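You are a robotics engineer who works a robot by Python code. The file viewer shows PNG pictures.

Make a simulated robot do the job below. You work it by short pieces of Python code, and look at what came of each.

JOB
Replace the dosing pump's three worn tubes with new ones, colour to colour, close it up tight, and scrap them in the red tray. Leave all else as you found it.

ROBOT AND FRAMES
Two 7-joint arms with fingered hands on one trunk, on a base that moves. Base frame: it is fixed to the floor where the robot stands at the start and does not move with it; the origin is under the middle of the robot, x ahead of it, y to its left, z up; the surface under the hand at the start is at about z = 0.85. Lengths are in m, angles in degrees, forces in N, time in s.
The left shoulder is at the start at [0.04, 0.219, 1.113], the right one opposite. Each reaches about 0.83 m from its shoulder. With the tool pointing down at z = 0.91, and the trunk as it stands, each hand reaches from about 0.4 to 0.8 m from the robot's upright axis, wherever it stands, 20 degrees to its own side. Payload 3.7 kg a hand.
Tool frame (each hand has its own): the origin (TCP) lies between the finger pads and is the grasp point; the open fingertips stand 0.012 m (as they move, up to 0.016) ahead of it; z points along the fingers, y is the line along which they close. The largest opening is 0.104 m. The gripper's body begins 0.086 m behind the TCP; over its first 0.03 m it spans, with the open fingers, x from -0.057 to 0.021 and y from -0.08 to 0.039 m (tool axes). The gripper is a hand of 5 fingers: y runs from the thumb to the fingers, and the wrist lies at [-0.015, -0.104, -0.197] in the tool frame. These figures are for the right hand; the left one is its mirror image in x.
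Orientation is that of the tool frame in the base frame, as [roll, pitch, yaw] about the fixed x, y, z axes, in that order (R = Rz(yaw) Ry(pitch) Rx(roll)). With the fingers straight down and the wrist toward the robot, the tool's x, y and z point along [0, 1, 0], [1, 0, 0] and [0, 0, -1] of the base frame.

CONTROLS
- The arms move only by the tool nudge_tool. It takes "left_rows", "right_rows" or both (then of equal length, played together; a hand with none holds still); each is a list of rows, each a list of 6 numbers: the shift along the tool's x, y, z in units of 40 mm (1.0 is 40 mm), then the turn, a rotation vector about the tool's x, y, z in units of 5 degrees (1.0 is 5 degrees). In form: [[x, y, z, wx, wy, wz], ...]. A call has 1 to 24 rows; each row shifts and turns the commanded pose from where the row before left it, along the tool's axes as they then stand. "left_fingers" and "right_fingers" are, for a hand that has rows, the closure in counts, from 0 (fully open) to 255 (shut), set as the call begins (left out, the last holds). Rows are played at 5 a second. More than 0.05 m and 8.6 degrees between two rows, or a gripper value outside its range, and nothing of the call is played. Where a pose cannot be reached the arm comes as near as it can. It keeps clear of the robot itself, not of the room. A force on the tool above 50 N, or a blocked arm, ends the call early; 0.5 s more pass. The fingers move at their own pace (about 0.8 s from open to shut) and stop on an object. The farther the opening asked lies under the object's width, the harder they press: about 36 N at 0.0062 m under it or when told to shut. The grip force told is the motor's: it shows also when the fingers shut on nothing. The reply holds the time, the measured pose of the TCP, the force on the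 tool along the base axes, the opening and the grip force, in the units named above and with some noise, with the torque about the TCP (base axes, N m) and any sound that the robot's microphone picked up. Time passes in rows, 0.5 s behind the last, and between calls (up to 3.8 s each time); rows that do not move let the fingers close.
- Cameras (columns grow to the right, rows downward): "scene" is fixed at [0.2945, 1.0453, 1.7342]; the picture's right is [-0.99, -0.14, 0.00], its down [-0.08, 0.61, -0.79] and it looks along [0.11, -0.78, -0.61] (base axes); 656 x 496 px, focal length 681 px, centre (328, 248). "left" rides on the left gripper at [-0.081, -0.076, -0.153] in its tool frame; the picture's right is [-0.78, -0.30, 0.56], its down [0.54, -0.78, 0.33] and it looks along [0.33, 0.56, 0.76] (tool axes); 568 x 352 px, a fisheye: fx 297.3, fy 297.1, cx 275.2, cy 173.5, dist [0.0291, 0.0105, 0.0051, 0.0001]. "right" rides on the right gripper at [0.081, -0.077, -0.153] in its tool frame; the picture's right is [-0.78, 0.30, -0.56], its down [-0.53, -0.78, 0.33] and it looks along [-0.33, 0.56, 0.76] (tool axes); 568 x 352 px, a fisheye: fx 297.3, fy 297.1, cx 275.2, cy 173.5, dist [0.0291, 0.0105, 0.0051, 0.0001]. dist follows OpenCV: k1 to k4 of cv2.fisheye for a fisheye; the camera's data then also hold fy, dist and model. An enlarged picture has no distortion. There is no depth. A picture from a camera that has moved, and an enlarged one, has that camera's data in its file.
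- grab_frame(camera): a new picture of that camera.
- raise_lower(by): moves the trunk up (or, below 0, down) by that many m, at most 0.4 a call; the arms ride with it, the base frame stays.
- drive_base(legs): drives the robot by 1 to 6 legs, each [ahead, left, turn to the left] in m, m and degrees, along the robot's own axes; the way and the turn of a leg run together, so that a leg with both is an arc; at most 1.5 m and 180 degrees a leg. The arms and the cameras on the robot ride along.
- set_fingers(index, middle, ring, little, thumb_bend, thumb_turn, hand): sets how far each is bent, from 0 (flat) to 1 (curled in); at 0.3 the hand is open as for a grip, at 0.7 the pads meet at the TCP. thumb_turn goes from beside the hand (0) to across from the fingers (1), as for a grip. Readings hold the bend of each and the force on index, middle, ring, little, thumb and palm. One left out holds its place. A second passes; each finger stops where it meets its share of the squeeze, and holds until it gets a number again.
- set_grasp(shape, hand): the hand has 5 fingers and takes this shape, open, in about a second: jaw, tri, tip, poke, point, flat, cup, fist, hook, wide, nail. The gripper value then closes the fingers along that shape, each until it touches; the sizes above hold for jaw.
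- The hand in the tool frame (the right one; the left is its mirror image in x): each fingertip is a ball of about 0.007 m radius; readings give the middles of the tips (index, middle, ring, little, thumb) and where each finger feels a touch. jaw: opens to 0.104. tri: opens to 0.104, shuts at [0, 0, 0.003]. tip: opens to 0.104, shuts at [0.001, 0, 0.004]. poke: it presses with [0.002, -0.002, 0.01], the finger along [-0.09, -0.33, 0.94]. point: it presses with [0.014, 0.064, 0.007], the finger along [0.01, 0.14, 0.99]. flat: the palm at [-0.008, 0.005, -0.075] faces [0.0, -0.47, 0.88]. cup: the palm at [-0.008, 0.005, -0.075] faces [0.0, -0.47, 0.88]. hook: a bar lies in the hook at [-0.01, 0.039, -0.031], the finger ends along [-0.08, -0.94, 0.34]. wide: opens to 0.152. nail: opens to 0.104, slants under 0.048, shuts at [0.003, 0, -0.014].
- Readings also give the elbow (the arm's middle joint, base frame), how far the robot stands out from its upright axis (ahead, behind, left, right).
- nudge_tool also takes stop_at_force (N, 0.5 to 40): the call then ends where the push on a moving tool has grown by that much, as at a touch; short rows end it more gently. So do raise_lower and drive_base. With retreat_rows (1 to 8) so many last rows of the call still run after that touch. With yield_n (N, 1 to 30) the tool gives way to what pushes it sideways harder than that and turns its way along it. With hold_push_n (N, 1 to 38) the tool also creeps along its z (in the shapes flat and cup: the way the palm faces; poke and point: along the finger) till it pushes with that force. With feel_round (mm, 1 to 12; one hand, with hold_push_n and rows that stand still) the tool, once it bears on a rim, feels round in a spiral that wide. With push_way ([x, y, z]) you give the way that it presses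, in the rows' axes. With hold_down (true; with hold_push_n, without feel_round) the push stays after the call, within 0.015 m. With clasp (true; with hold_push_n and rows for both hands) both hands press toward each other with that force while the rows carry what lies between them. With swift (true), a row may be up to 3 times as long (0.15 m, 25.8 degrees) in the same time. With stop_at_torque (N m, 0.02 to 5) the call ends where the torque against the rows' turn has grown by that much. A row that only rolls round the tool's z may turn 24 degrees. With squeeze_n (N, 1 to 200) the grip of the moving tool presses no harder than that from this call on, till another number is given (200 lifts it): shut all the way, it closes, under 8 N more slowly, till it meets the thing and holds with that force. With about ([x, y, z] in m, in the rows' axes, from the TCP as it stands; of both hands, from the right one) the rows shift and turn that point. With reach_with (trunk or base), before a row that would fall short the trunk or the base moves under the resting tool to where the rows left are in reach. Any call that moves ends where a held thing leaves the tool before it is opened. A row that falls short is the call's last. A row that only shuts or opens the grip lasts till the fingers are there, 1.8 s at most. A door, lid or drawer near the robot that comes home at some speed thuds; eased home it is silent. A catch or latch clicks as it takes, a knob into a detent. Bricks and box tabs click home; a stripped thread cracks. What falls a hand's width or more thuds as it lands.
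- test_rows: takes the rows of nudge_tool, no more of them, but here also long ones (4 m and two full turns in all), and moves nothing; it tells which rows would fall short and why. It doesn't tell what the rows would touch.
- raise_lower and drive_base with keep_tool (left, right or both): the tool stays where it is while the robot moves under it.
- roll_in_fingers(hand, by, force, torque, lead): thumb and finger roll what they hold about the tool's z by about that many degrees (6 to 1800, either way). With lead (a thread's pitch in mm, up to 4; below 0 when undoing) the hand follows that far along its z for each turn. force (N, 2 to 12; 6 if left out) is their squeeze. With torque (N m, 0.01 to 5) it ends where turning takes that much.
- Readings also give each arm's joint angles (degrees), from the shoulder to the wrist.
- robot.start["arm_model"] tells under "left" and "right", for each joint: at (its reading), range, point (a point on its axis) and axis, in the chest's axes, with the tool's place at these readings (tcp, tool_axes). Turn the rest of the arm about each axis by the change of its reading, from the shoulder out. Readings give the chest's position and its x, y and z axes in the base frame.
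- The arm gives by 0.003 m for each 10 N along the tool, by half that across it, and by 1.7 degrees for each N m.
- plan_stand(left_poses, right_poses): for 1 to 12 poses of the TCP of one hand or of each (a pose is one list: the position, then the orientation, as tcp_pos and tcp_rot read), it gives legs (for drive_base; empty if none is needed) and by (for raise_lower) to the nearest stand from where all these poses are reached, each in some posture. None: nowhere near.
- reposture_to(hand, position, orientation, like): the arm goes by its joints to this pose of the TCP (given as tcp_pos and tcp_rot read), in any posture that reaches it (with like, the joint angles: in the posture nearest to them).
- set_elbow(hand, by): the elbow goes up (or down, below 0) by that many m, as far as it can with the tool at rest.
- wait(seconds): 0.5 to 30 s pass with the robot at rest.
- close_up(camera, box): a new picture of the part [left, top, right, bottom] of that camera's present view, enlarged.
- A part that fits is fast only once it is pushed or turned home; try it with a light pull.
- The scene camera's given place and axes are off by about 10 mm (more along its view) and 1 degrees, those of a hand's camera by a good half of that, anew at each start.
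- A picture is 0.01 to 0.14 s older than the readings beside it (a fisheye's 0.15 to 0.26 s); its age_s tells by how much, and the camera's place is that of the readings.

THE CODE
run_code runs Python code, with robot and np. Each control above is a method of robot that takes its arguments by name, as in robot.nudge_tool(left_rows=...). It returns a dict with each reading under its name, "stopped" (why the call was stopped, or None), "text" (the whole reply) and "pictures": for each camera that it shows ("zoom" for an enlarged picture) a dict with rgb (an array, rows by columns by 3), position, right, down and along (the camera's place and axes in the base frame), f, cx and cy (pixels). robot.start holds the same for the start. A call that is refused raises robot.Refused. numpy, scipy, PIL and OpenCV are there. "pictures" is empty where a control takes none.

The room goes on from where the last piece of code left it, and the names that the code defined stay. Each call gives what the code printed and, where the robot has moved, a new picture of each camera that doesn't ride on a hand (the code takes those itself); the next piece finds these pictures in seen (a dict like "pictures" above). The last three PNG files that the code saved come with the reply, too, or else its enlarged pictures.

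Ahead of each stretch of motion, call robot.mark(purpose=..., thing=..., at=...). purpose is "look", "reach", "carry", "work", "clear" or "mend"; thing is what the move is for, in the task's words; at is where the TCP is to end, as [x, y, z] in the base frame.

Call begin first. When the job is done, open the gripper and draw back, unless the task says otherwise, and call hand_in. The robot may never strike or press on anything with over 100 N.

Request:
begin()

```text
The code runs in /workdir/runs/start0.
clock: 0.0
left_tcp_pos: [0.4157, 0.3835, 1.1681]
left_tcp_rot: [-179.9, 0.1, 90.1]
left_contact_force: [0.0, 0.8, -0.1]
left_moment: [-0.02, 0.01, 0.01]
left_opening: 0.1038
left_grasp_force: 0.0
left_shape: jaw
left_bend: [0.3, 0.3, 0.3, 0.3, 0.3, 0.97]
left_finger forces: [0.0, 0.1, 0.1, 0.1, 0.1, 0.1]
left_fingertips: [[-0.0062, 0.0578, 0.0025], [0.0108, 0.0596, 0.0042], [0.0276, 0.06, -0.0003], [0.0431, 0.057, -0.0194], [0.0002, -0.0593, 0.0024]]
left_joint angles: [0.0, 115.4, 29.6, 103.4, 107.6, -76.0, 25.5]
left_elbow: [0.0563, 0.5008, 1.2581]
right_tcp_pos: [0.4234, 0.0407, 1.1856]
right_tcp_rot: [-179.9, 0.0, 90.0]
right_contact_force: [0.1, 0.0, -0.6]
right_moment: [0.02, -0.03, -0.02]
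right_opening: 0.1036
right_grasp_force: 0.0
right_shape: jaw
right_bend: [0.3, 0.3, 0.3, 0.3, 0.3, 0.97]
right_finger forces: [0.1, 0.0, 0.1, 0.0, 0.1, 0.0]
right_fingertips: [[0.0061, 0.0574, 0.0035], [-0.0109, 0.0585, 0.0043], [-0.0276, 0.0591, -0.0002], [-0.0434, 0.0563, -0.019], [0.0001, -0.0582, 0.0022]]
right_joint angles: [126.9, 10.6, -81.0, 90.6, -90.0, 98.9, -100.0]
right_elbow: [0.29, -0.2593, 1.3051]
trunk travel left (down, up): [-0.35, 0.121]
robot x, y, heading: [0.0015, -0.0007, -0.1]
stands out: [0.501, 0.374, 0.579, 0.316]
chest position: [0.0004, 0.0021, 1.1124]
chest axes: [[1.0, 0.0, -0.0011], [0.0, 1.0, -0.0019], [0.0011, 0.0019, 1.0]]
at 0 s; pictures: scene
```

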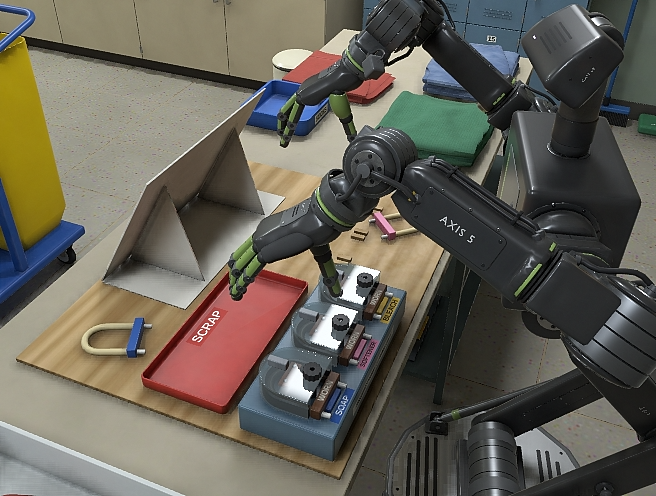

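```python
import numpy as np, cv2
from PIL import Image
def save(p,name):
    Image.fromarray(p['rgb'] if isinstance(p,dict) else p).save(name)
r=robot.close_up(camera='scene',box=[230,250,420,460]); save(r['pictures']['zoom'],'z1.png'); print(r['text'])
for c in ['left','right']:
    r=robot.grab_frame(camera=c); save(r['pictures'][c],c+'.png'); print({k:v for k,v in r['pictures'][c].items() if k!='rgb'})
print(robot.start.keys())
```

```text
2.36 times; it has an f, cx and cy of its own
{'position': array([0.3393, 0.3028, 1.3192]), 'right': array([-0.296 , -0.7775, -0.5548]), 'down': array([-0.7777,  0.5335, -0.3327]), 'along': array([ 0.5547,  0.333 , -0.7625]), 'f': 297.3, 'cx': 275.2, 'cy': 173.5, 'fy': 297.1, 'dist': array([0.0291, 0.0105, 0.0051, 0.0001]), 'model': 'fisheye', 'age_s': 0.247}
{'position': array([0.3487, 0.1218, 1.3381]), 'right': array([ 0.2962, -0.7757,  0.5572]), 'down': array([-0.7774, -0.5348, -0.3312]), 'along': array([ 0.555 , -0.3351, -0.7614]), 'f': 297.3, 'cx': 275.2, 'cy': 173.5, 'fy': 297.1, 'dist': array([0.0291, 0.0105, 0.0051, 0.0001]), 'model': 'fisheye', 'age_s': 0.246}
dict_keys(['stopped', 'text', 'clock', 'left_tcp_pos', 'left_tcp_rot', 'left_contact_force', 'left_moment', 'left_opening', 'left_grasp_force', 'left_shape', 'left_bend', 'left_finger forces', 'left_fingertips', 'left_joint angles', 'left_elbow', 'right_tcp_pos', 'right_tcp_rot', 'right_contact_force', 'right_moment', 'right_opening', 'right_grasp_force', 'right_shape', 'right_bend', 'right_finger forces', 'right_fingertips', 'right_joint angles', 'right_elbow', 'trunk travel left (down, up)', 'robot x, y, heading', 'stands out', 'chest position', 'chest axes', 'pictures', 'arm_model'])
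at 0 s; pictures: z1.png, left.png, right.png
```

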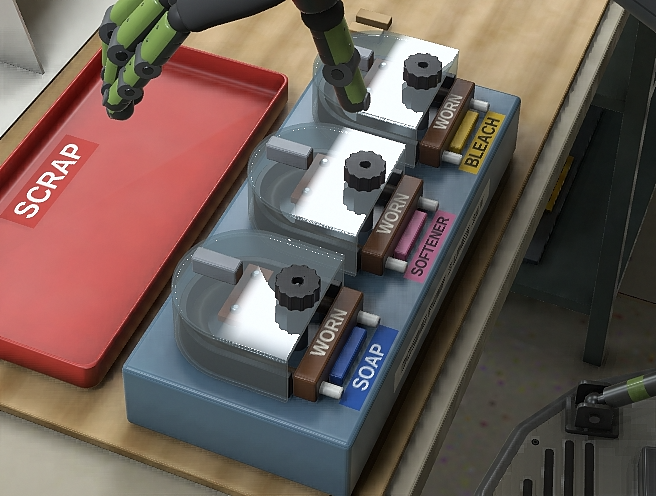

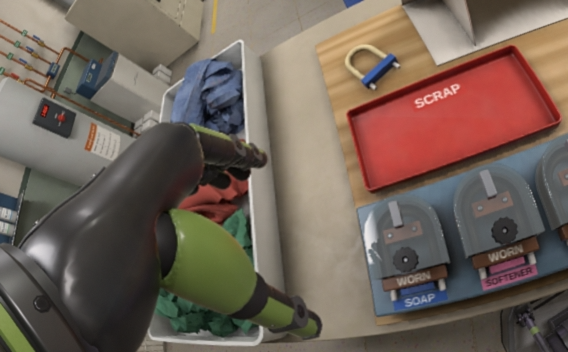

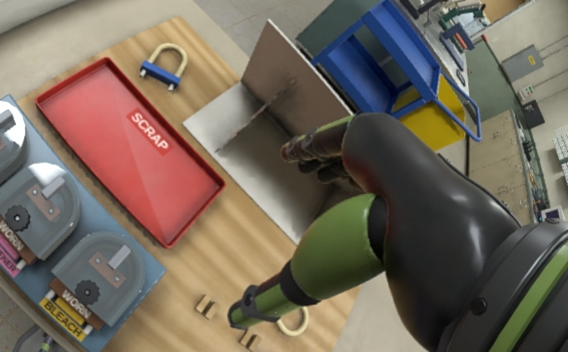

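```python
r=robot.close_up(camera='scene',box=[250,340,370,430]); save(r['pictures']['zoom'],'z1.png'); print(r['text'])
r=robot.close_up(camera='left',box=[355,185,465,315]); save(r['pictures']['zoom'],'z2.png'); print(r['text'])
r=robot.close_up(camera='right',box=[30,220,170,345]); save(r['pictures']['zoom'],'z3.png'); print(r['text'])
print(robot.start['arm_model'])
print({k:v for k,v in robot.start['pictures']['scene'].items() if k!='rgb'})
```

```text
5.47 times; it has an f, cx and cy of its own
3.47 times; it has an f, cx and cy of its own
2.34 times; it has an f, cx and cy of its own
{'left': {'at': [0.04, 115.45, 29.61, 103.44, 107.64, -76.04, 25.46], 'range': [[-66.0, 170.0], [-23.0, 147.0], [-147.0, 147.0], [2.0, 144.0], [-164.0, 164.0], [-115.0, 115.0], [-172.0, 172.0]], 'point': [[0.0388, 0.1485, 0.0009], [0.0388, 0.217, 0.001], [0.0388, 0.3029, 0.0421], [0.056, 0.4989, 0.1468], [0.1392, 0.4764, 0.1886], [0.3074, 0.3934, 0.2553], [0.3406, 0.3936, 0.2114]], 'axis': [[0.0, -1.0, -0.0019], [1.0, 0.0, 0.0017], [0.0007, -0.9022, -0.4314], [0.4954, 0.3751, -0.7835], [-0.8451, 0.4169, -0.3347], [-0.3419, -0.9027, -0.2614], [-0.6028, -0.0027, 0.7979]], 'slides': [False, False, False, False, False, False, False], 'tcp': [0.4121, 0.379, 0.0581], 'tool_axes': [[-0.0012, 1.0, 0.0025], [1.0, 0.0012, 0.0013], [0.0013, 0.0025, -1.0]]}, 'right': {'at': [126.88, 10.62, -81.0, 90.59, -90.02, 98.94, -100.01], 'range': [[-66.0, 170.0], [-23.0, 147.0], [-147.0, 147.0], [2.0, 144.0], [-164.0, 164.0], [-115.0, 115.0], [-172.0, 172.0]], 'point': [[0.0388, -0.1527, 0.0003], [0.0388, -0.2213, 0.0002], [0.1136, -0.2389, 0.0564], [0.2891, -0.2607, 0.1922], [0.3088, -0.1731, 0.2256], [0.3175, 0.0205, 0.2714], [0.3506, 0.0206, 0.2275]], 'axis': [[0.0, -1.0, -0.0019], [0.601, 0.0015, -0.7993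], [0.7856, -0.1854, 0.5903], [-0.6166, -0.1552, 0.7718], [0.0434, 0.9722, 0.2302], [-0.7858, 0.1755, -0.593], [0.6027, 0.0022, -0.798]], 'slides': [False, False, False, False, False, False, False], 'tcp': [0.4222, 0.036, 0.0743], 'tool_axes': [[0.0001, 1.0, 0.0028], [1.0, -0.0001, 0.0011], [0.0011, 0.0028, -1.0]]}}
{'position': array([0.2945, 1.0453, 1.7342]), 'right': array([-0.9905, -0.1379,  0.    ]), 'down': array([-0.0847,  0.6087, -0.7888]), 'along': array([ 0.1087, -0.7813, -0.6146]), 'f': 681.4, 'cx': 328.0, 'cy': 248.0, 'age_s': 0.109}
at 0 s; pictures: z1.png, z2.png, z3.png
```

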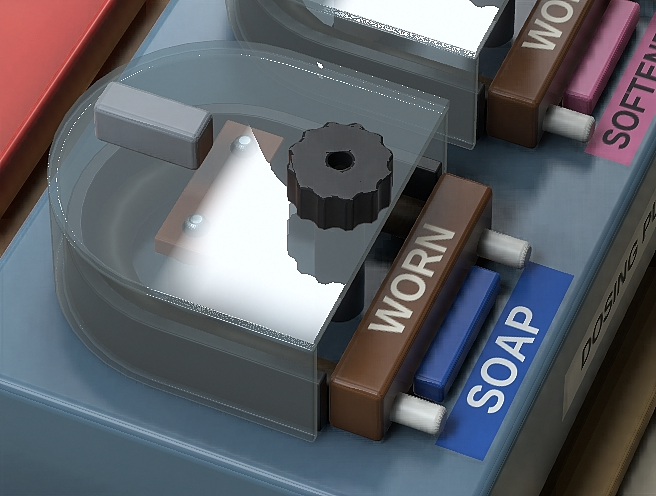

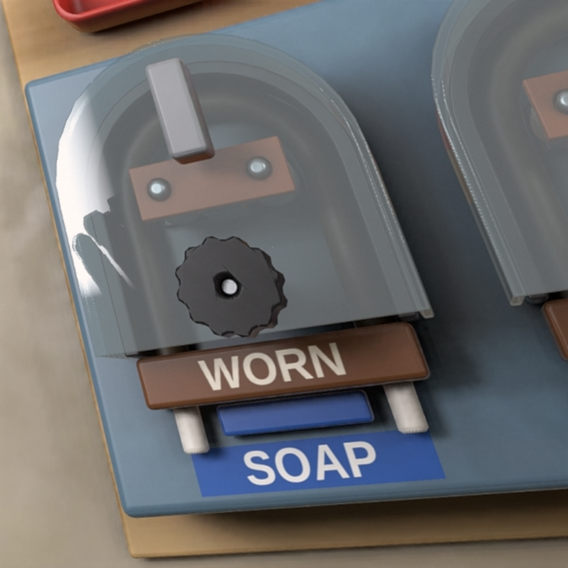

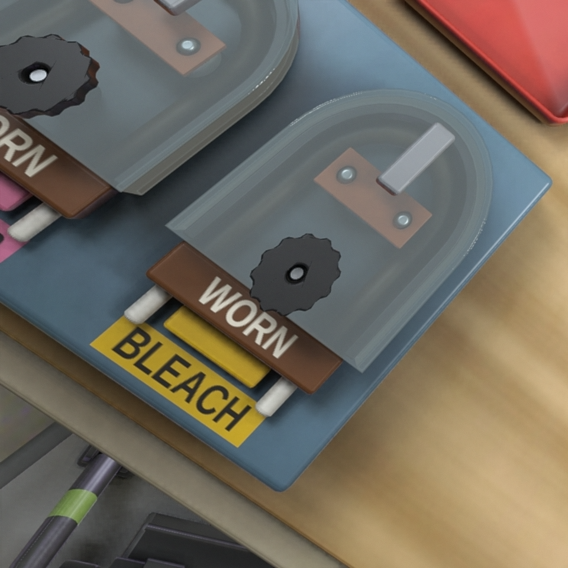

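```python
r=robot.close_up(camera='scene',box=[60,295,170,375]); save(r['pictures']['zoom'],'z1.png'); print(r['text'])
r=robot.close_up(camera='scene',box=[320,180,440,280]); save(r['pictures']['zoom'],'z2.png'); print(r['text'])
r=robot.close_up(camera='scene',box=[80,80,320,320]); save(r['pictures']['zoom'],'z3.png'); print(r['text'])
```

```text
5.96 times; it has an f, cx and cy of its own
4.96 times; it has an f, cx and cy of its own
2.07 times; it has an f, cx and cy of its own
at 0 s; pictures: z1.png, z2.png, z3.png
```

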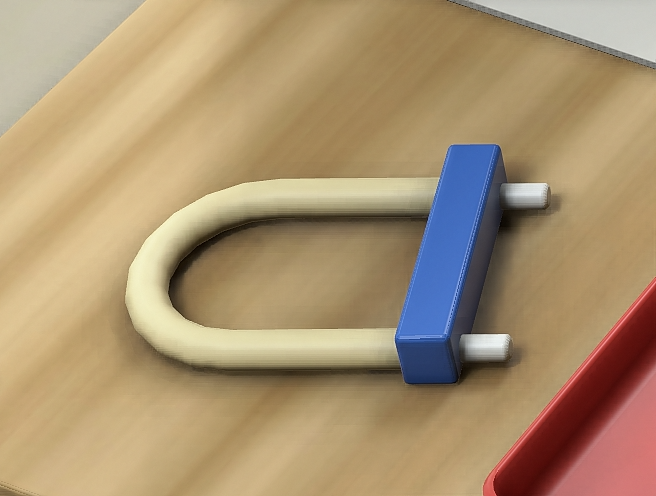

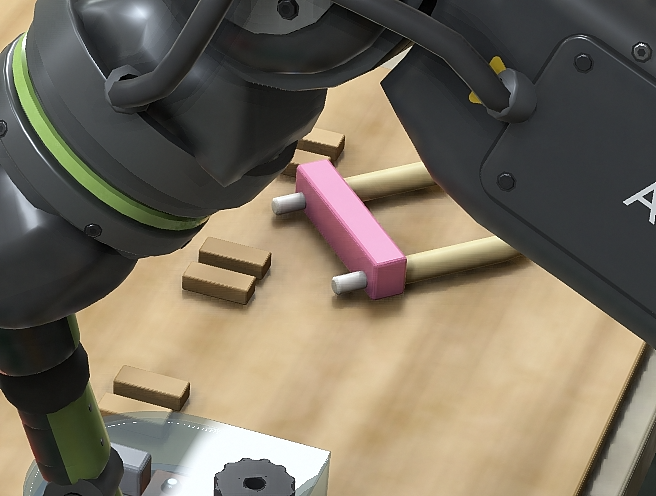

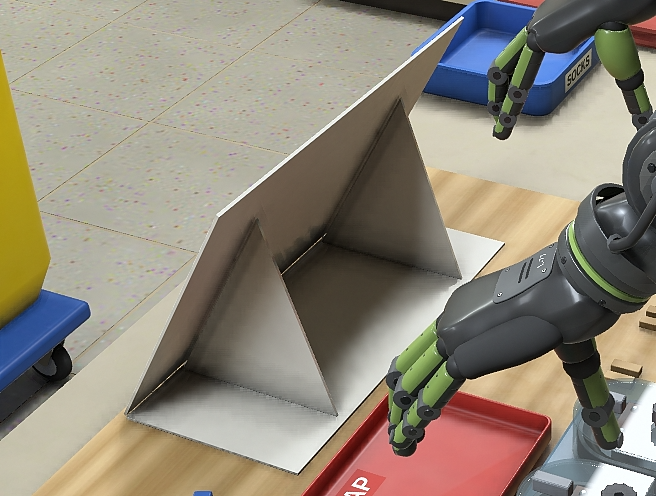

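```python
from scipy.spatial.transform import Rotation as Rot
from scipy.optimize import least_squares
def ray(p,u,v):
    if p.get('model')=='fisheye':
        K=np.array([[p['f'],0,p['cx']],[0,p['fy'],p['cy']],[0,0,1]])
        x,y=cv2.fisheye.undistortPoints(np.array([[[u,v]]],float),K,np.array(p['dist'],float))[0,0]
    else:
        x=(u-p['cx'])/p['f']; y=(v-p['cy'])/p['f']
    d=np.array(p['right'])*x+np.array(p['down'])*y+np.array(p['along'])
    return np.array(p['position']),d/np.linalg.norm(d)
def proj(p,X):
    X=np.atleast_2d(X)-np.array(p['position'])
    c=np.stack([X@np.array(p['right']),X@np.array(p['down']),X@np.array(p['along'])],1)
    if p.get('model')=='fisheye':
        r=np.hypot(c[:,0],c[:,1]); th=np.arctan2(r,c[:,2]); k=p['dist']
        td=th*(1+k[0]*th**2+k[1]*th**4+k[2]*th**6+k[3]*th**8)
        return np.stack([p['cx']+p['f']*td*c[:,0]/r,p['cy']+p['fy']*td*c[:,1]/r],1)
    return np.stack([p['cx']+p['f']*c[:,0]/c[:,2],p['cy']+p['f']*c[:,1]/c[:,2]],1)
def onz(p,u,v,z):
    o,d=ray(p,u,v); return o+d*(z-o[2])/d[2]
def tri(*obs):
    A=np.zeros((3,3));b=np.zeros(3);rs=[]
    for p,u,v in obs:
        o,d=ray(p,u,v);M=np.eye(3)-np.outer(d,d);A+=M;b+=M@o;rs.append((o,M))
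    X=np.linalg.solve(A,b)
    return X,[float(np.linalg.norm(M@(X-o))) for o,M in rs]
np.set_printoptions(precision=4,suppress=True)
def cu(cam,box,name=None):
    r=robot.close_up(camera=cam,box=[int(round(b)) for b in box]); p=r['pictures']['zoom']
    if name: save(p,name)
    return p
A=cu('right',[170,270,330,352],'z1.png')
B=cu('left',[440,140,568,300],'z2.png')
C=cu('right',[0,140,110,290],'z3.png')
print(A['rgb'].shape,{k:v for k,v in A.items() if k!='rgb'})
```

```text
(568, 568, 3) {'position': array([0.3487, 0.1218, 1.3381]), 'right': array([ 0.2962, -0.7757,  0.5572]), 'down': array([-0.7774, -0.5348, -0.3312]), 'along': array([ 0.555 , -0.3351, -0.7614]), 'f': 908.7, 'cx': 377.4, 'cy': -189.4, 'age_s': 0.246}
at 0 s; pictures: z1.png, z2.png, z3.png
```

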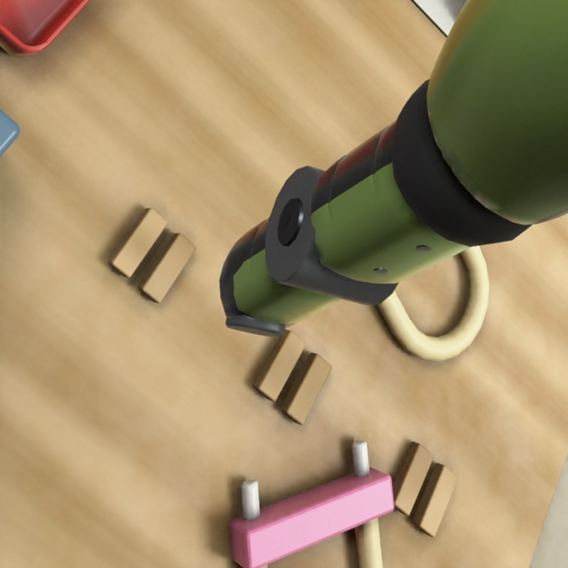

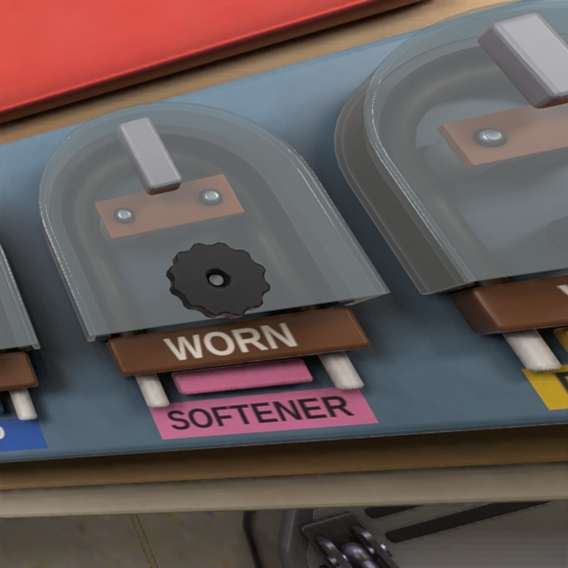

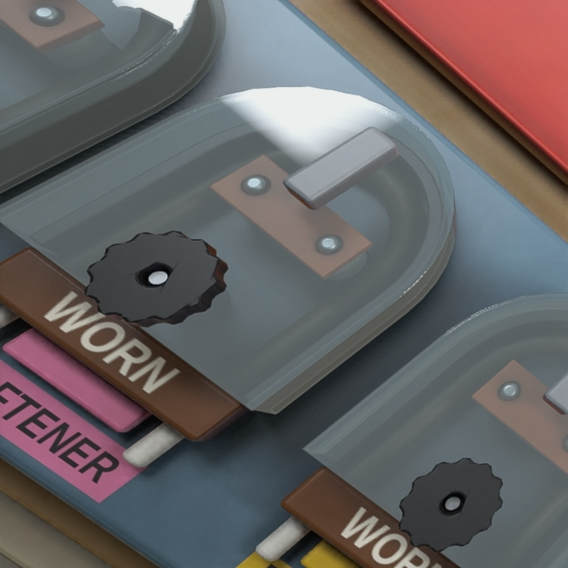

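```python
P={}
P['S_all']=cu('scene',[230,250,420,460])
P['S_soap']=cu('scene',[250,340,370,430])
P['L_soap']=cu('left',[355,185,465,315])
P['R_bl']=cu('right',[30,220,170,345])
P['L_soft']=B; P['R_soft']=C; P['R_rest']=A
P['S_soft']=cu('scene',[280,290,390,373],'z1.png')
P['S_bl']=cu('scene',[310,250,420,333],'z2.png')
P['L_all']=cu('left',[330,20,568,330],'z3.png')
P['L0']=robot.grab_frame(camera='left')['pictures']['left']
P['R0']=robot.grab_frame(camera='right')['pictures']['right']
P['S0']=robot.grab_frame(camera='scene')['pictures']['scene']
print('soap knob top',tri((P['S_soap'],340,159),(P['L_soap'],229,286)))
print('soft knob top',tri((P['S_all'],365,164),(P['L_soft'],217,280),(P['R_soft'],157,277)))
print('bleach knob top',tri((P['S_all'],422,64),(P['R_bl'],296,273)))
```

```text
soap knob top (array([0.4053, 0.3458, 0.9454]), [0.011095076470536437, 0.011095076470536399])
soft knob top (array([0.3713, 0.2342, 0.9533]), [0.014948402048716003, 0.011326003128167658, 0.006301472071317606])
bleach knob top (array([0.3462, 0.1223, 0.9509]), [0.010726911854831827, 0.010726911854831784])
at 0 s; pictures: z1.png, z2.png, z3.png
```

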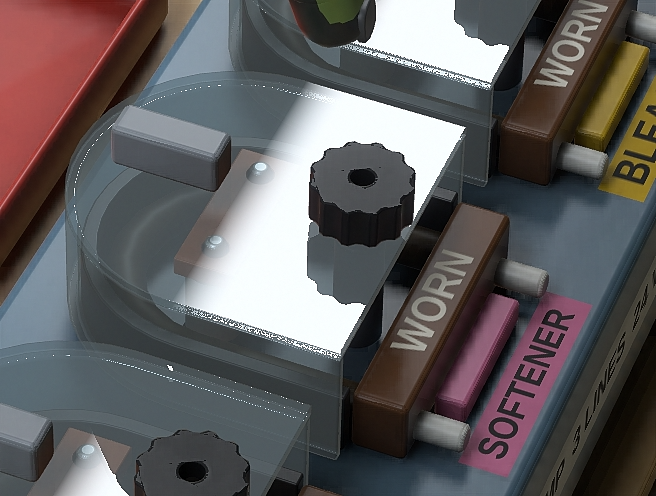

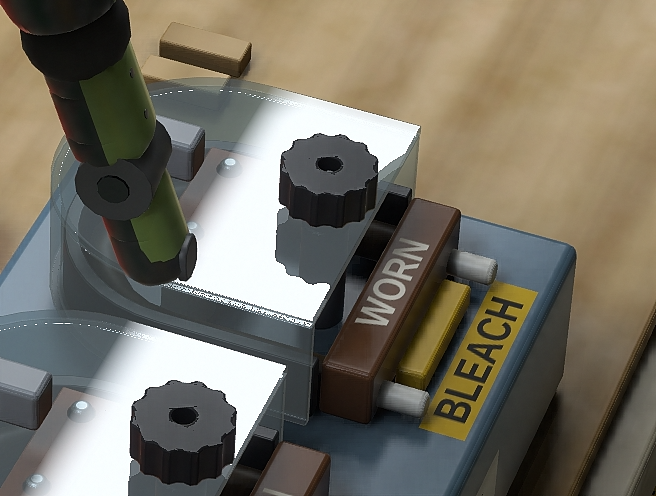

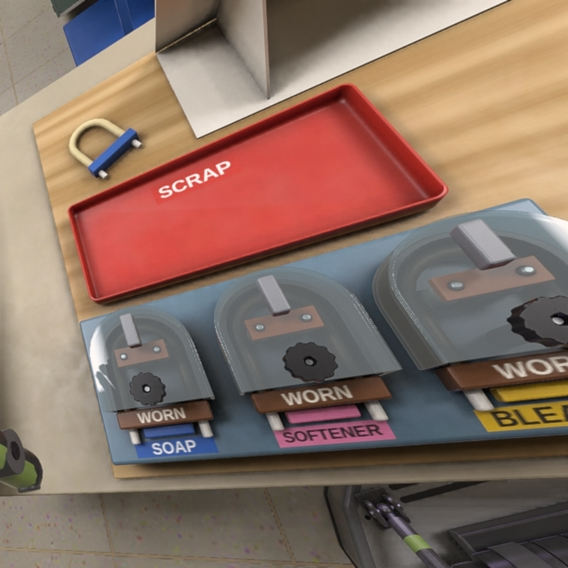

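```python
OBS=[]
def add(pic,pre,**kw):
    for k,(u,v) in kw.items(): OBS.append((pic,pre+k,u,v))
add('S_soap','a_',knob=(340,159),pinR=(242,143),pinL=(193,222),hFR=(107,82),hFL=(94,104),hNR=(212,110),hNL=(196,137),bFR=(447,174),bNR=(492,186),bFL=(329,386),bNL=(381,403),lNR=(574,277),lNL=(481,459))
add('L_soap','a_',knob=(229,286),pinR=(259,167),pinL=(157,188),hFL=(146,64),hFR=(179,58),hNL=(173,156),hNR=(208,149),bFL=(137,360),bNL=(147,408),bFR=(412,323),bNR=(429,375),lNL=(202,496),lNR=(444,478))
add('S_soft','b_',knob=(362,176),pinR=(259,172),pinL=(214,243),hFR=(125,105),hFL=(112,126),hNR=(231,137),hNL=(216,161),bFR=(463,204),bNR=(509,216),bFL=(354,404),bNL=(406,420),lNR=(591,304),lNL=(504,478))
add('L_soft','b_',knob=(218,279),pinL=(124,215),pinR=(211,197),hFL=(118,124),hFR=(148,118),hNL=(148,188),hNR=(181,181),bFL=(107,340),bNL=(123,375),bFR=(350,307),bNR=(371,345),lNL=(162,439),lNR=(379,421))
add('R_soft','b_',knob=(153,277),pinL=(256,184),pinR=(329,244),hFL=(373,127),hFR=(397,147),hNL=(285,181),hNR=(308,203),bFL=(24,249),bFR=(244,408),bNR=(195,441),lNR=(99,502))
add('S_bl','c_',knob=(329,163),pinR=(230,165),bFR=(416,198),bNR=(461,209),bFL=(321,367),bNL=(371,381),lNR=(537,291),lNL=(463,440))
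add('R_bl','c_',knob=(295,273),pinL=(346,174),pinR=(402,219),hFL=(437,123),hFR=(456,137),hNL=(380,179),hNR=(398,195),bFL=(184,243),bNL=(146,273),bFR=(343,366),bNR=(310,396),lNL=(90,343),lNR=(237,446))
add('L_soft','c_',pinL=(490,136))
add('L_all','c_',pinL=(468,285),pinR=(527,270))
add('S_all','box_',NL=(349,447),FL=(122,368),NR=(520,97))
add('L_soap','box_',FL=(25,83),NL=(124,517))
add('R_bl','box_',FR=(553,182),NR=(283,492))
add('L_all','box_',FR=(531,199))
P['S_blue']=cu('scene',[60,295,170,375])
P['L_blue']=cu('left',[335,30,415,110],'z1.png')
P['R_blue']=cu('right',[125,25,205,105],'z2.png')
P['S_hand']=cu('scene',[210,220,370,340],'z3.png')
```

```text
at 0 s; pictures: z1.png, z2.png, z3.png
```

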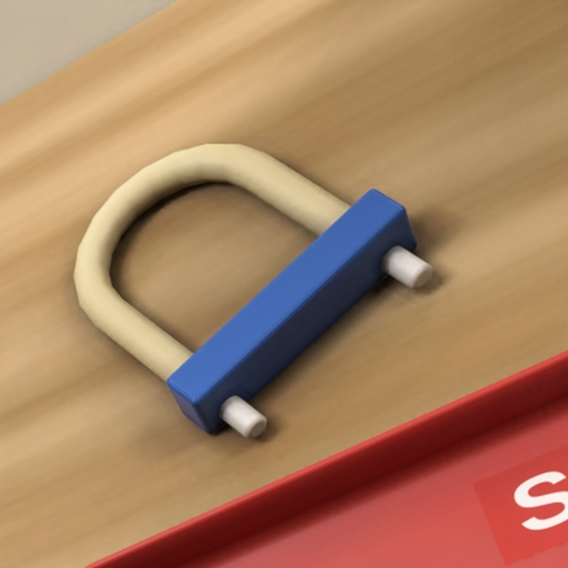

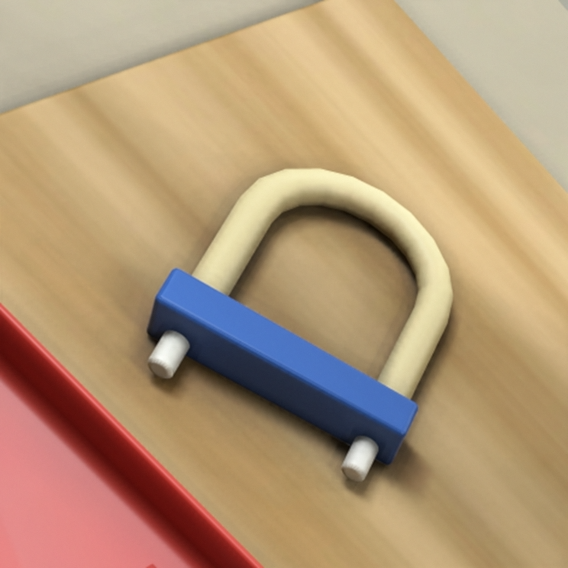

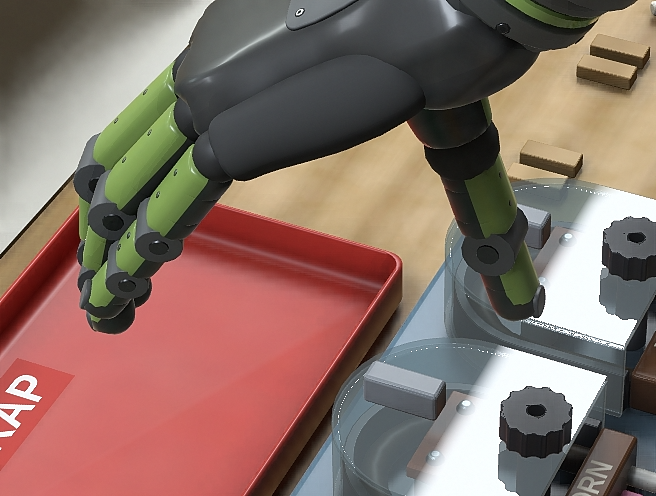

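```python
add('S_blue','blue_',bFR=(448,146),bNR=(500,146),bFL=(396,336),bNL=(451,337),tipR=(549,196),tipL=(511,348))
add('L_blue','blue_',bFR=(374,188),bNR=(405,208),bFL=(166,381),bNL=(195,404),tipR=(423,275),tipL=(257,426))
add('R_blue','blue_',bFL=(175,268),bNL=(156,296),bFR=(418,403),bNR=(403,436),tipL=(160,367),tipR=(353,472))
add('L0','tray_',FL=(347,112),NL=(366,191),FR=(515,45),NR=(562,122))
add('R0','tray_',FL=(107,58),NL=(36,100),FR=(226,183),NR=(168,248))
add('S0','tray_',FL=(141,378),NL=(224,408),NR=(308,283))
CAMOF={}
def camof(name):
    return CAMOF.get(name,{'S':'scene','L':'left','R':'right'}[name[0]])
CAL={'scene':np.zeros(6),'left':np.zeros(6),'right':np.zeros(6)}
def corr(p,c):
    q=dict(p); M=np.stack([p['right'],p['down'],p['along']],1)
    q['position']=np.array(p['position'])+M@c[:3]
    M2=M@Rot.from_rotvec(c[3:]).as_matrix()
    q['right'],q['down'],q['along']=M2.T
    return q
def PC(name): return corr(P[name],CAL[camof(name)])
KNOWN={}
def bundle(extra=None,verbose=True):
    from collections import defaultdict
    by=defaultdict(list)
    for pic,k,u,v in OBS: by[k].append((pic,u,v))
    names=[k for k in by if len({pic for pic,_,_ in by[k]})>1 and k not in KNOWN and len({tuple(np.round(P[pic]['position'],2)) for pic,_,_ in by[k]})>1]
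    X0=[tri(*[(PC(pic),u,v) for pic,u,v in by[k]])[0] for k in names]
    cams=['scene','left','right']
    x0=np.concatenate([CAL[c] for c in cams]+X0)
    def f(x,rep=False):
        cal={c:x[6*i:6*i+6] for i,c in enumerate(cams)}
        X={k:x[18+3*i:21+3*i] for i,k in enumerate(names)}; X.update(KNOWN)
        pc={pic:corr(P[pic],cal[camof(pic)]) for pic in {o[0] for o in OBS}}
        res=[];R=[]
        for pic,k,u,v in OBS:
            if k not in X: continue
            o,d=rays[(pic,u,v)]
            p=pc[pic]; M=np.stack([p['right'],p['down'],p['along']],1)
            e=X[k]-p['position']; dd=M@d
            e=e-dd*(e@dd)
            s=0.0005 if P[pic].get('model')!='fisheye' and pic!='S0' else 0.0015
            if k in KNOWN: s=0.0015
            res+=list(e/s); R.append((pic,k,np.linalg.norm(e)))
        if rep: return X,R
        res+=list(cal['scene']/np.array([.007,.007,.012,.012,.012,.012]))
        for c in ['left','right']: res+=list(cal[c]/np.array([.004,.004,.006,.007,.007,.007]))
        if extra: res+=list(extra(X))
        return np.array(res)
    rays={}
    for pic,k,u,v in OBS:
        p=P[pic];o,d=ray(p,u,v);M=np.stack([p['right'],p['down'],p['along']],1);rays[(pic,u,v)]=(o,np.linalg.solve(M,d))
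    s=least_squares(f,x0,loss='soft_l1',x_scale=0.001)
    for i,c in enumerate(cams): CAL[c]=s.x[6*i:6*i+6]
    X,R=f(s.x,True)
    if verbose:
        print(CAL); print('rms',np.sqrt(np.mean([r[2]**2 for r in R])),[(a,b,round(c*1000,1)) for a,b,c in R if c>0.0012])
    return X
def extra(X):
    r=[]
    groups=[[k for k in X if k[1:3]=='_b'],[k for k in X if k[1:3]=='_h'],[k for k in X if k[1:3]=='_p'],[k for k in X if k[1:3]=='_k'],[k for k in X if k[1:3]=='_l' or k.startswith('box_')],[k for k in X if k.startswith('tray_')],[k for k in X if k.startswith('blue_b')]]
    for g in groups:
        z=np.array([X[k][2] for k in g]); r+=list((z-z.mean())/0.0007)
    return r
X=bundle(extra)
for k in sorted(X): print(k,X[k])
```

```text
{'scene': array([ 0.0143, -0.0009,  0.0184,  0.0136,  0.0067, -0.0014]), 'left': array([-0.0012, -0.0022,  0.0019,  0.0006, -0.0056,  0.0035]), 'right': array([-0.0012, -0.0003, -0.0011,  0.0006, -0.0005,  0.0031])}
rms 0.0007481767449124534 [('L_soft', 'b_bFL', np.float64(1.3)), ('L_all', 'c_pinL', np.float64(4.3)), ('L0', 'tray_FL', np.float64(1.8)), ('L0', 'tray_FR', np.float64(2.6)), ('L0', 'tray_NR', np.float64(1.6)), ('R0', 'tray_NL', np.float64(2.6)), ('R0', 'tray_FR', np.float64(2.6)), ('S0', 'tray_NR', np.float64(1.5))]
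a_bFL [0.3908 0.3879 0.9352]
a_bFR [0.3695 0.3089 0.9353]
a_bNL [0.3764 0.3921 0.9354]
a_bNR [0.3559 0.3128 0.936 ]
a_hFL [0.4647 0.3313 0.9728]
a_hFR [0.4622 0.3218 0.9721]
a_hNL [0.4347 0.3392 0.9726]
a_hNR [0.4319 0.329  0.9727]
a_knob [0.3938 0.3446 0.9759]
a_lNL [0.3489 0.393  0.9178]
a_lNR [0.3309 0.3261 0.9175]
a_pinL [0.4336 0.3513 0.952 ]
a_pinR [0.4253 0.3204 0.9518]
b_bFL [0.3611 0.278  0.9353]
b_bFR [0.3403 0.198  0.9352]
b_bNL [0.347  0.2808 0.9345]
b_bNR [0.3269 0.2023 0.9359]
b_hFL [0.4353 0.2209 0.9727]
b_hFR [0.4327 0.2108 0.9721]
b_hNL [0.4059 0.2292 0.9719]
b_hNR [0.4028 0.2189 0.9719]
b_knob [0.3647 0.2342 0.976 ]
b_lNL [0.3199 0.2825 0.9174]
b_lNR [0.3021 0.2148 0.9177]
b_pinL [0.4042 0.2402 0.9518]
b_pinR [0.396  0.2099 0.9514]
blue_bFL [0.727  0.2618 0.8835]
blue_bFR [0.7409 0.1826 0.8831]
blue_bNL [0.712  0.2596 0.8837]
blue_bNR [0.7258 0.1803 0.883 ]
blue_tipL [0.7005 0.2486 0.8704]
blue_tipR [0.7106 0.1865 0.8704]
box_FL [0.5019 0.3803 0.9174]
box_FR [0.4112 0.0402 0.9173]
box_NL [0.3514 0.4204 0.9173]
box_NR [0.2628 0.0796 0.9167]
c_bFL [0.3321 0.1657 0.9354]
c_bFR [0.3105 0.0868 0.9353]
c_bNL [0.3182 0.1697 0.9354]
c_bNR [0.2973 0.0916 0.9361]
c_knob [0.3359 0.1238 0.9762]
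c_lNL [0.2907 0.1716 0.9177]
c_lNR [0.2729 0.1044 0.9178]
c_pinL [0.3748 0.1294 0.9522]
c_pinR [0.3669 0.0993 0.9519]
tray_FL [0.6809 0.319  0.8843]
tray_FR [0.5987 0.0048 0.8844]
tray_NL [0.5321 0.3596 0.8841]
tray_NR [0.448  0.0469 0.8844]
at 0 s; pictures: none, as the robot has not moved
```

```python
d=X['a_knob']-X['c_knob']; ey=d/np.linalg.norm(d); ey[2]=0; ey/=np.linalg.norm(ey); ex=np.array([ey[1],-ey[0],0]); ez=np.array([0,0,1.])
print(np.degrees(np.arctan2(ex[1],ex[0])),np.linalg.norm(d)/2)
RP=np.stack([ex,ey,ez],1)
for k in sorted(X):
    if k[1]=='_': print(k,np.round(1000*RP.T@(X[k]-X[k[0]+'_knob']*[1,1,0]),1))
def rect(p,c,z,half=(0.08,0.08),res=0.0002,ax=None,grid=0.01):
    # top view: picture up = ax[0], picture left = ax[1]
    a,b=ax if ax is not None else (ex,ey)
    xs=np.arange(half[0],-half[0],-res); ys=np.arange(half[1],-half[1],-res)
    G=np.array([c[0],c[1],z])+xs[:,None,None]*a+ys[None,:,None]*b
    uv=proj(p,G.reshape(-1,3)).reshape(len(xs),len(ys),2).astype(np.float32)
    im=cv2.remap(p['rgb'],uv[...,0],uv[...,1],cv2.INTER_CUBIC)
    if grid:
        for t in np.arange(-np.floor(half[0]/grid),np.floor(half[0]/grid)+1)*grid:
            i=int(round((half[0]-t)/res))
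            cv2.putText(im,'%d'%round(t*1000),(2,i+4),0,0.4,(255,255,0),1)
            for s in np.arange(-np.floor(half[1]/grid),np.floor(half[1]/grid)+1)*grid:
                j=int(round((half[1]-s)/res)); cv2.drawMarker(im,(j,i),(0,255,0),cv2.MARKER_CROSS,5 if (abs(t)>1e-6 or abs(s)>1e-6) else 15,1)
        for s in np.arange(-np.floor(half[1]/grid),np.floor(half[1]/grid)+1)*grid:
            j=int(round((half[1]-s)/res)); cv2.putText(im,'%d'%round(s*1000),(j-10,12),0,0.4,(255,255,0),1)
    return im
save(rect(PC('R_bl'),X['c_knob']+ex*0.02,0.958),'z1.png')
save(rect(PC('L_soap'),X['a_knob']+ex*0.02,0.9355),'z2.png')
save(rect(PC('R_blue'),[0.75,0.225],0.872,ax=(np.array([1.,0,0]),np.array([0,1.,0]))),'z3.png')
```

```text
-14.704886144496113 0.11413124579465544
a_bFL [-13.9  41.1 935.2]
a_bFR [-14.5 -40.7 935.3]
a_bNL [-28.9  41.5 935.4]
a_bNR [-28.6 -40.4 936. ]
a_hFL [ 71.9   5.2 972.8]
a_hFR [ 71.9  -4.6 972.1]
a_hNL [ 40.9   5.2 972.6]
a_hNR [ 40.8  -5.4 972.7]
a_knob [  0.    0.  975.9]
a_lNL [-55.8  35.4 917.8]
a_lNR [-56.1 -33.8 917.5]
a_pinL [ 36.8  16.6 952. ]
a_pinR [ 36.6 -15.4 951.8]
b_bFL [-14.6  41.5 935.3]
b_bFR [-14.4 -41.2 935.2]
b_bNL [-29.   40.6 934.5]
b_bNR [-28.5 -40.5 935.9]
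b_hFL [ 71.6   5.1 972.7]
b_hFR [ 71.7  -5.3 972.1]
b_hNL [ 41.1   5.7 971.9]
b_hNR [ 40.7  -5.1 971.9]
b_knob [  0.   0. 976.]
b_lNL [-55.6  35.3 917.4]
b_lNR [-55.6 -34.6 917.7]
b_pinL [ 36.6  15.9 951.8]
b_pinR [ 36.4 -15.5 951.4]
c_bFL [-14.3  39.6 935.4]
c_bFR [-15.2 -42.2 935.3]
c_bNL [-28.7  39.9 935.4]
c_bNR [-29.1 -40.9 936.1]
c_knob [  0.    0.  976.2]
c_lNL [-55.8  34.8 917.7]
c_lNR [-55.9 -34.7 917.8]
c_pinL [ 36.2  15.3 952.2]
c_pinR [ 36.2 -15.8 951.9]
at 0 s; pictures: z1.png, z2.png, z3.png
```

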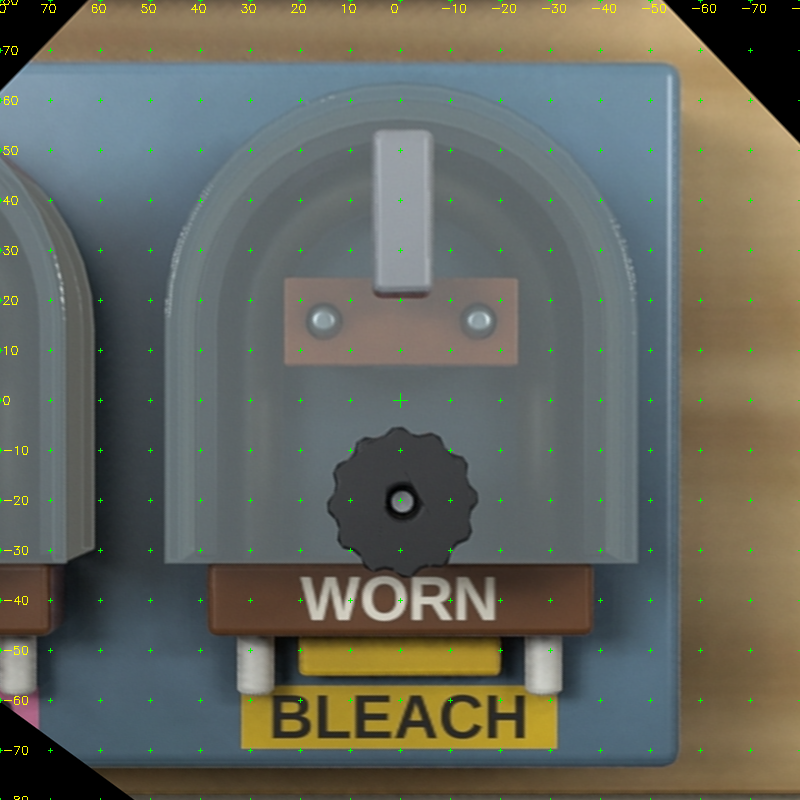

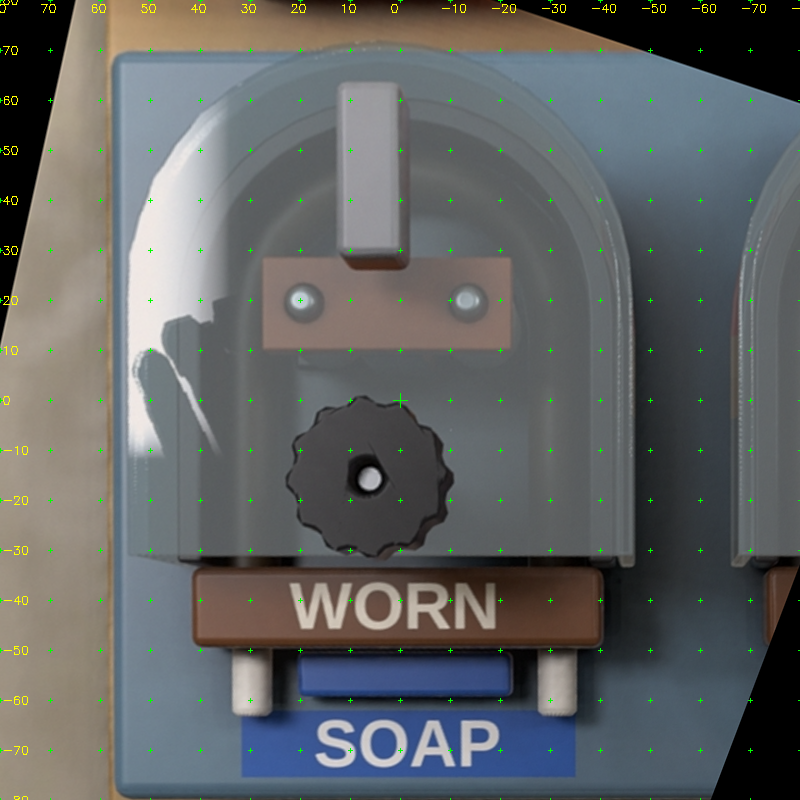

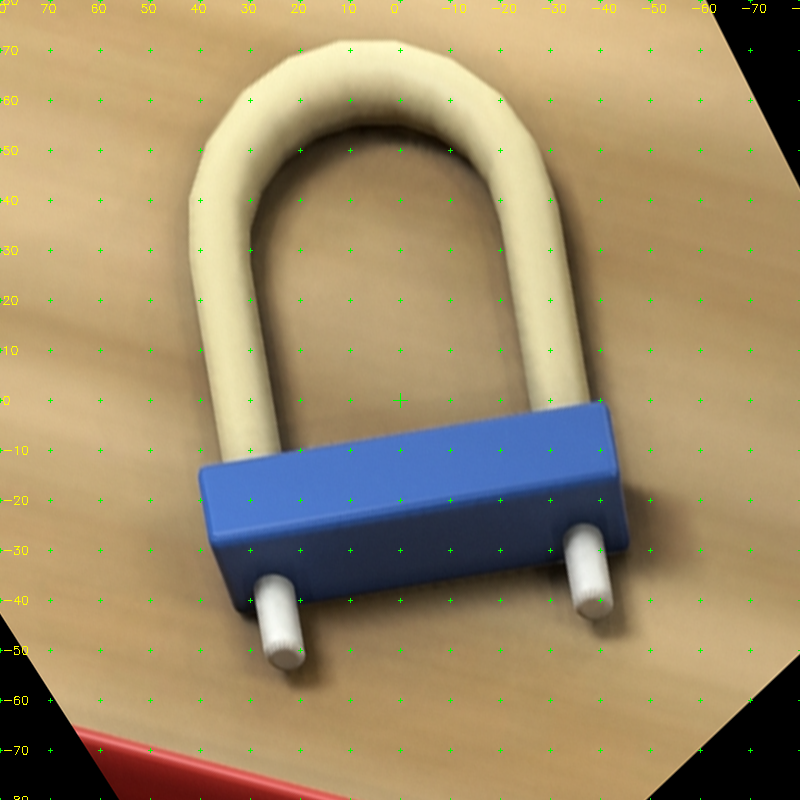

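```python
P['S_pink']=cu('scene',[320,180,440,280])
P['S_sign']=cu('scene',[80,80,320,320])
def T(*a): return tri(*[(PC(n),u,v) for n,u,v in a])
print('pink top corners',T(('S_pink',372,264),('R_rest',231,520)),T(('S_pink',298,165),('R_rest',372,469)),T(('S_pink',329,160),('R_rest',394,478)))
print('pink z-plane',[onz(PC('S_pink'),u,v,0.8835) for u,v in [(372,264),(406,256),(298,165),(329,160)]])
print('rest1',T(('S_pink',124,365),('R_rest',149,208)), T(('S_pink',124,365),('R_rest',176,233)))
for z in [0.872]:
    print([onz(PC('R_rest'),u,v,z) for u,v in [(152,254),(293,376),(425,488),(435,348)]])
print('sign',T(('S0',148,183),('R0',269,19)),T(('S0',103,279),('R0',241,83)),T(('S0',185,307),('R0',183,127)))
print('sign base',[onz(PC('S_sign'),u,v,0.866) for u,v in [(126,414),(299,473),(505,243)]])
print('board corners',[onz(PC('S0'),u,v,0.8635) for u,v in [(16,357),(340,476),(452,232),(256,162)]])
print('block',T(('S_soap',441,388),('L_soap',222,433)),T(('S_soap',500,272),('L_soap',371,416)))
print('cover corners',T(('S_soap',447,103),('L_soap',433,315)),T(('S_soap',317,345),('L_soap',98,356)))
print('box bottom',T(('S_all',128,422),('S_all',128,422)) if 0 else '')
# front label
p=PC('S_all'); NL=X['box_NL']; NR=X['box_NR']
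s=np.linspace(0,1,900); h=np.linspace(0,-0.07,180)
G=NL+s[None,:,None]*(NR-NL)+h[:,None,None]*ez
uv=proj(p,G.reshape(-1,3)).reshape(180,900,2).astype(np.float32)
save(cv2.remap(p['rgb'],uv[...,0],uv[...,1],cv2.INTER_CUBIC),'z1.png')
save(rect(PC('R_rest'),[0.43,-0.1],0.872,half=(0.15,0.15),res=0.0004,ax=(np.array([1.,0,0]),np.array([0,1.,0])),grid=0.02),'z2.png')
```

```text
pink top corners (array([ 0.3069, -0.128 ,  0.892 ]), [0.001121427748617724, 0.0011214277486178027]) (array([ 0.3429, -0.1912,  0.8964]), [0.0006600721970744504, 0.0006600721970744963]) (array([ 0.3365, -0.2162,  0.8825]), [0.006632289182728896, 0.006632289182728928])
pink z-plane [array([ 0.3061, -0.1403,  0.8835]), array([ 0.2921, -0.1481,  0.8835]), array([ 0.3432, -0.2103,  0.8835]), array([ 0.3299, -0.2162,  0.8835])]
rest1 (array([ 0.4028, -0.0312,  0.9031]), [0.0037936822875259462, 0.0037936822875260525]) (array([ 0.403 , -0.0559,  0.8836]), [0.0011956456939333424, 0.0011956456939334267])
[array([ 0.3931, -0.053 ,  0.872 ]), array([ 0.3681, -0.148 ,  0.872 ]), array([ 0.3436, -0.2439,  0.872 ]), array([ 0.4055, -0.2296,  0.872 ])]
sign (array([0.7006, 0.1179, 1.1301]), [0.0002586954972310542, 0.00025869549723138977]) (array([0.8473, 0.0743, 0.87  ]), [0.0023146816683616714, 0.002314681668361668]) (array([0.6666, 0.124 , 0.8635]), [0.0034412151840301683, 0.0034412151840302117])
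sign base [array([0.8523, 0.0715, 0.866 ]), array([0.6658, 0.1288, 0.866 ]), array([ 0.5515, -0.2715,  0.866 ])]
board corners [array([0.9195, 0.2855, 0.8635]), array([0.3392, 0.4427, 0.8635]), array([ 0.1718, -0.1918,  0.8635]), array([ 0.6557, -0.4258,  0.8635])]
block (array([0.3623, 0.3762, 0.9248]), [0.00030903460486943944, 0.00030903460486940925]) (array([0.3515, 0.3338, 0.9251]), [0.0004938126110247694, 0.0004938126110249662])
cover corners (array([0.3691, 0.3028, 0.9574]), [0.0011050884274402834, 0.0011050884274402036]) (array([0.3932, 0.3935, 0.9578]), [0.00045133104874261765, 0.0004513310487426653])
box bottom
at 0 s; pictures: z1.png, z2.png
```

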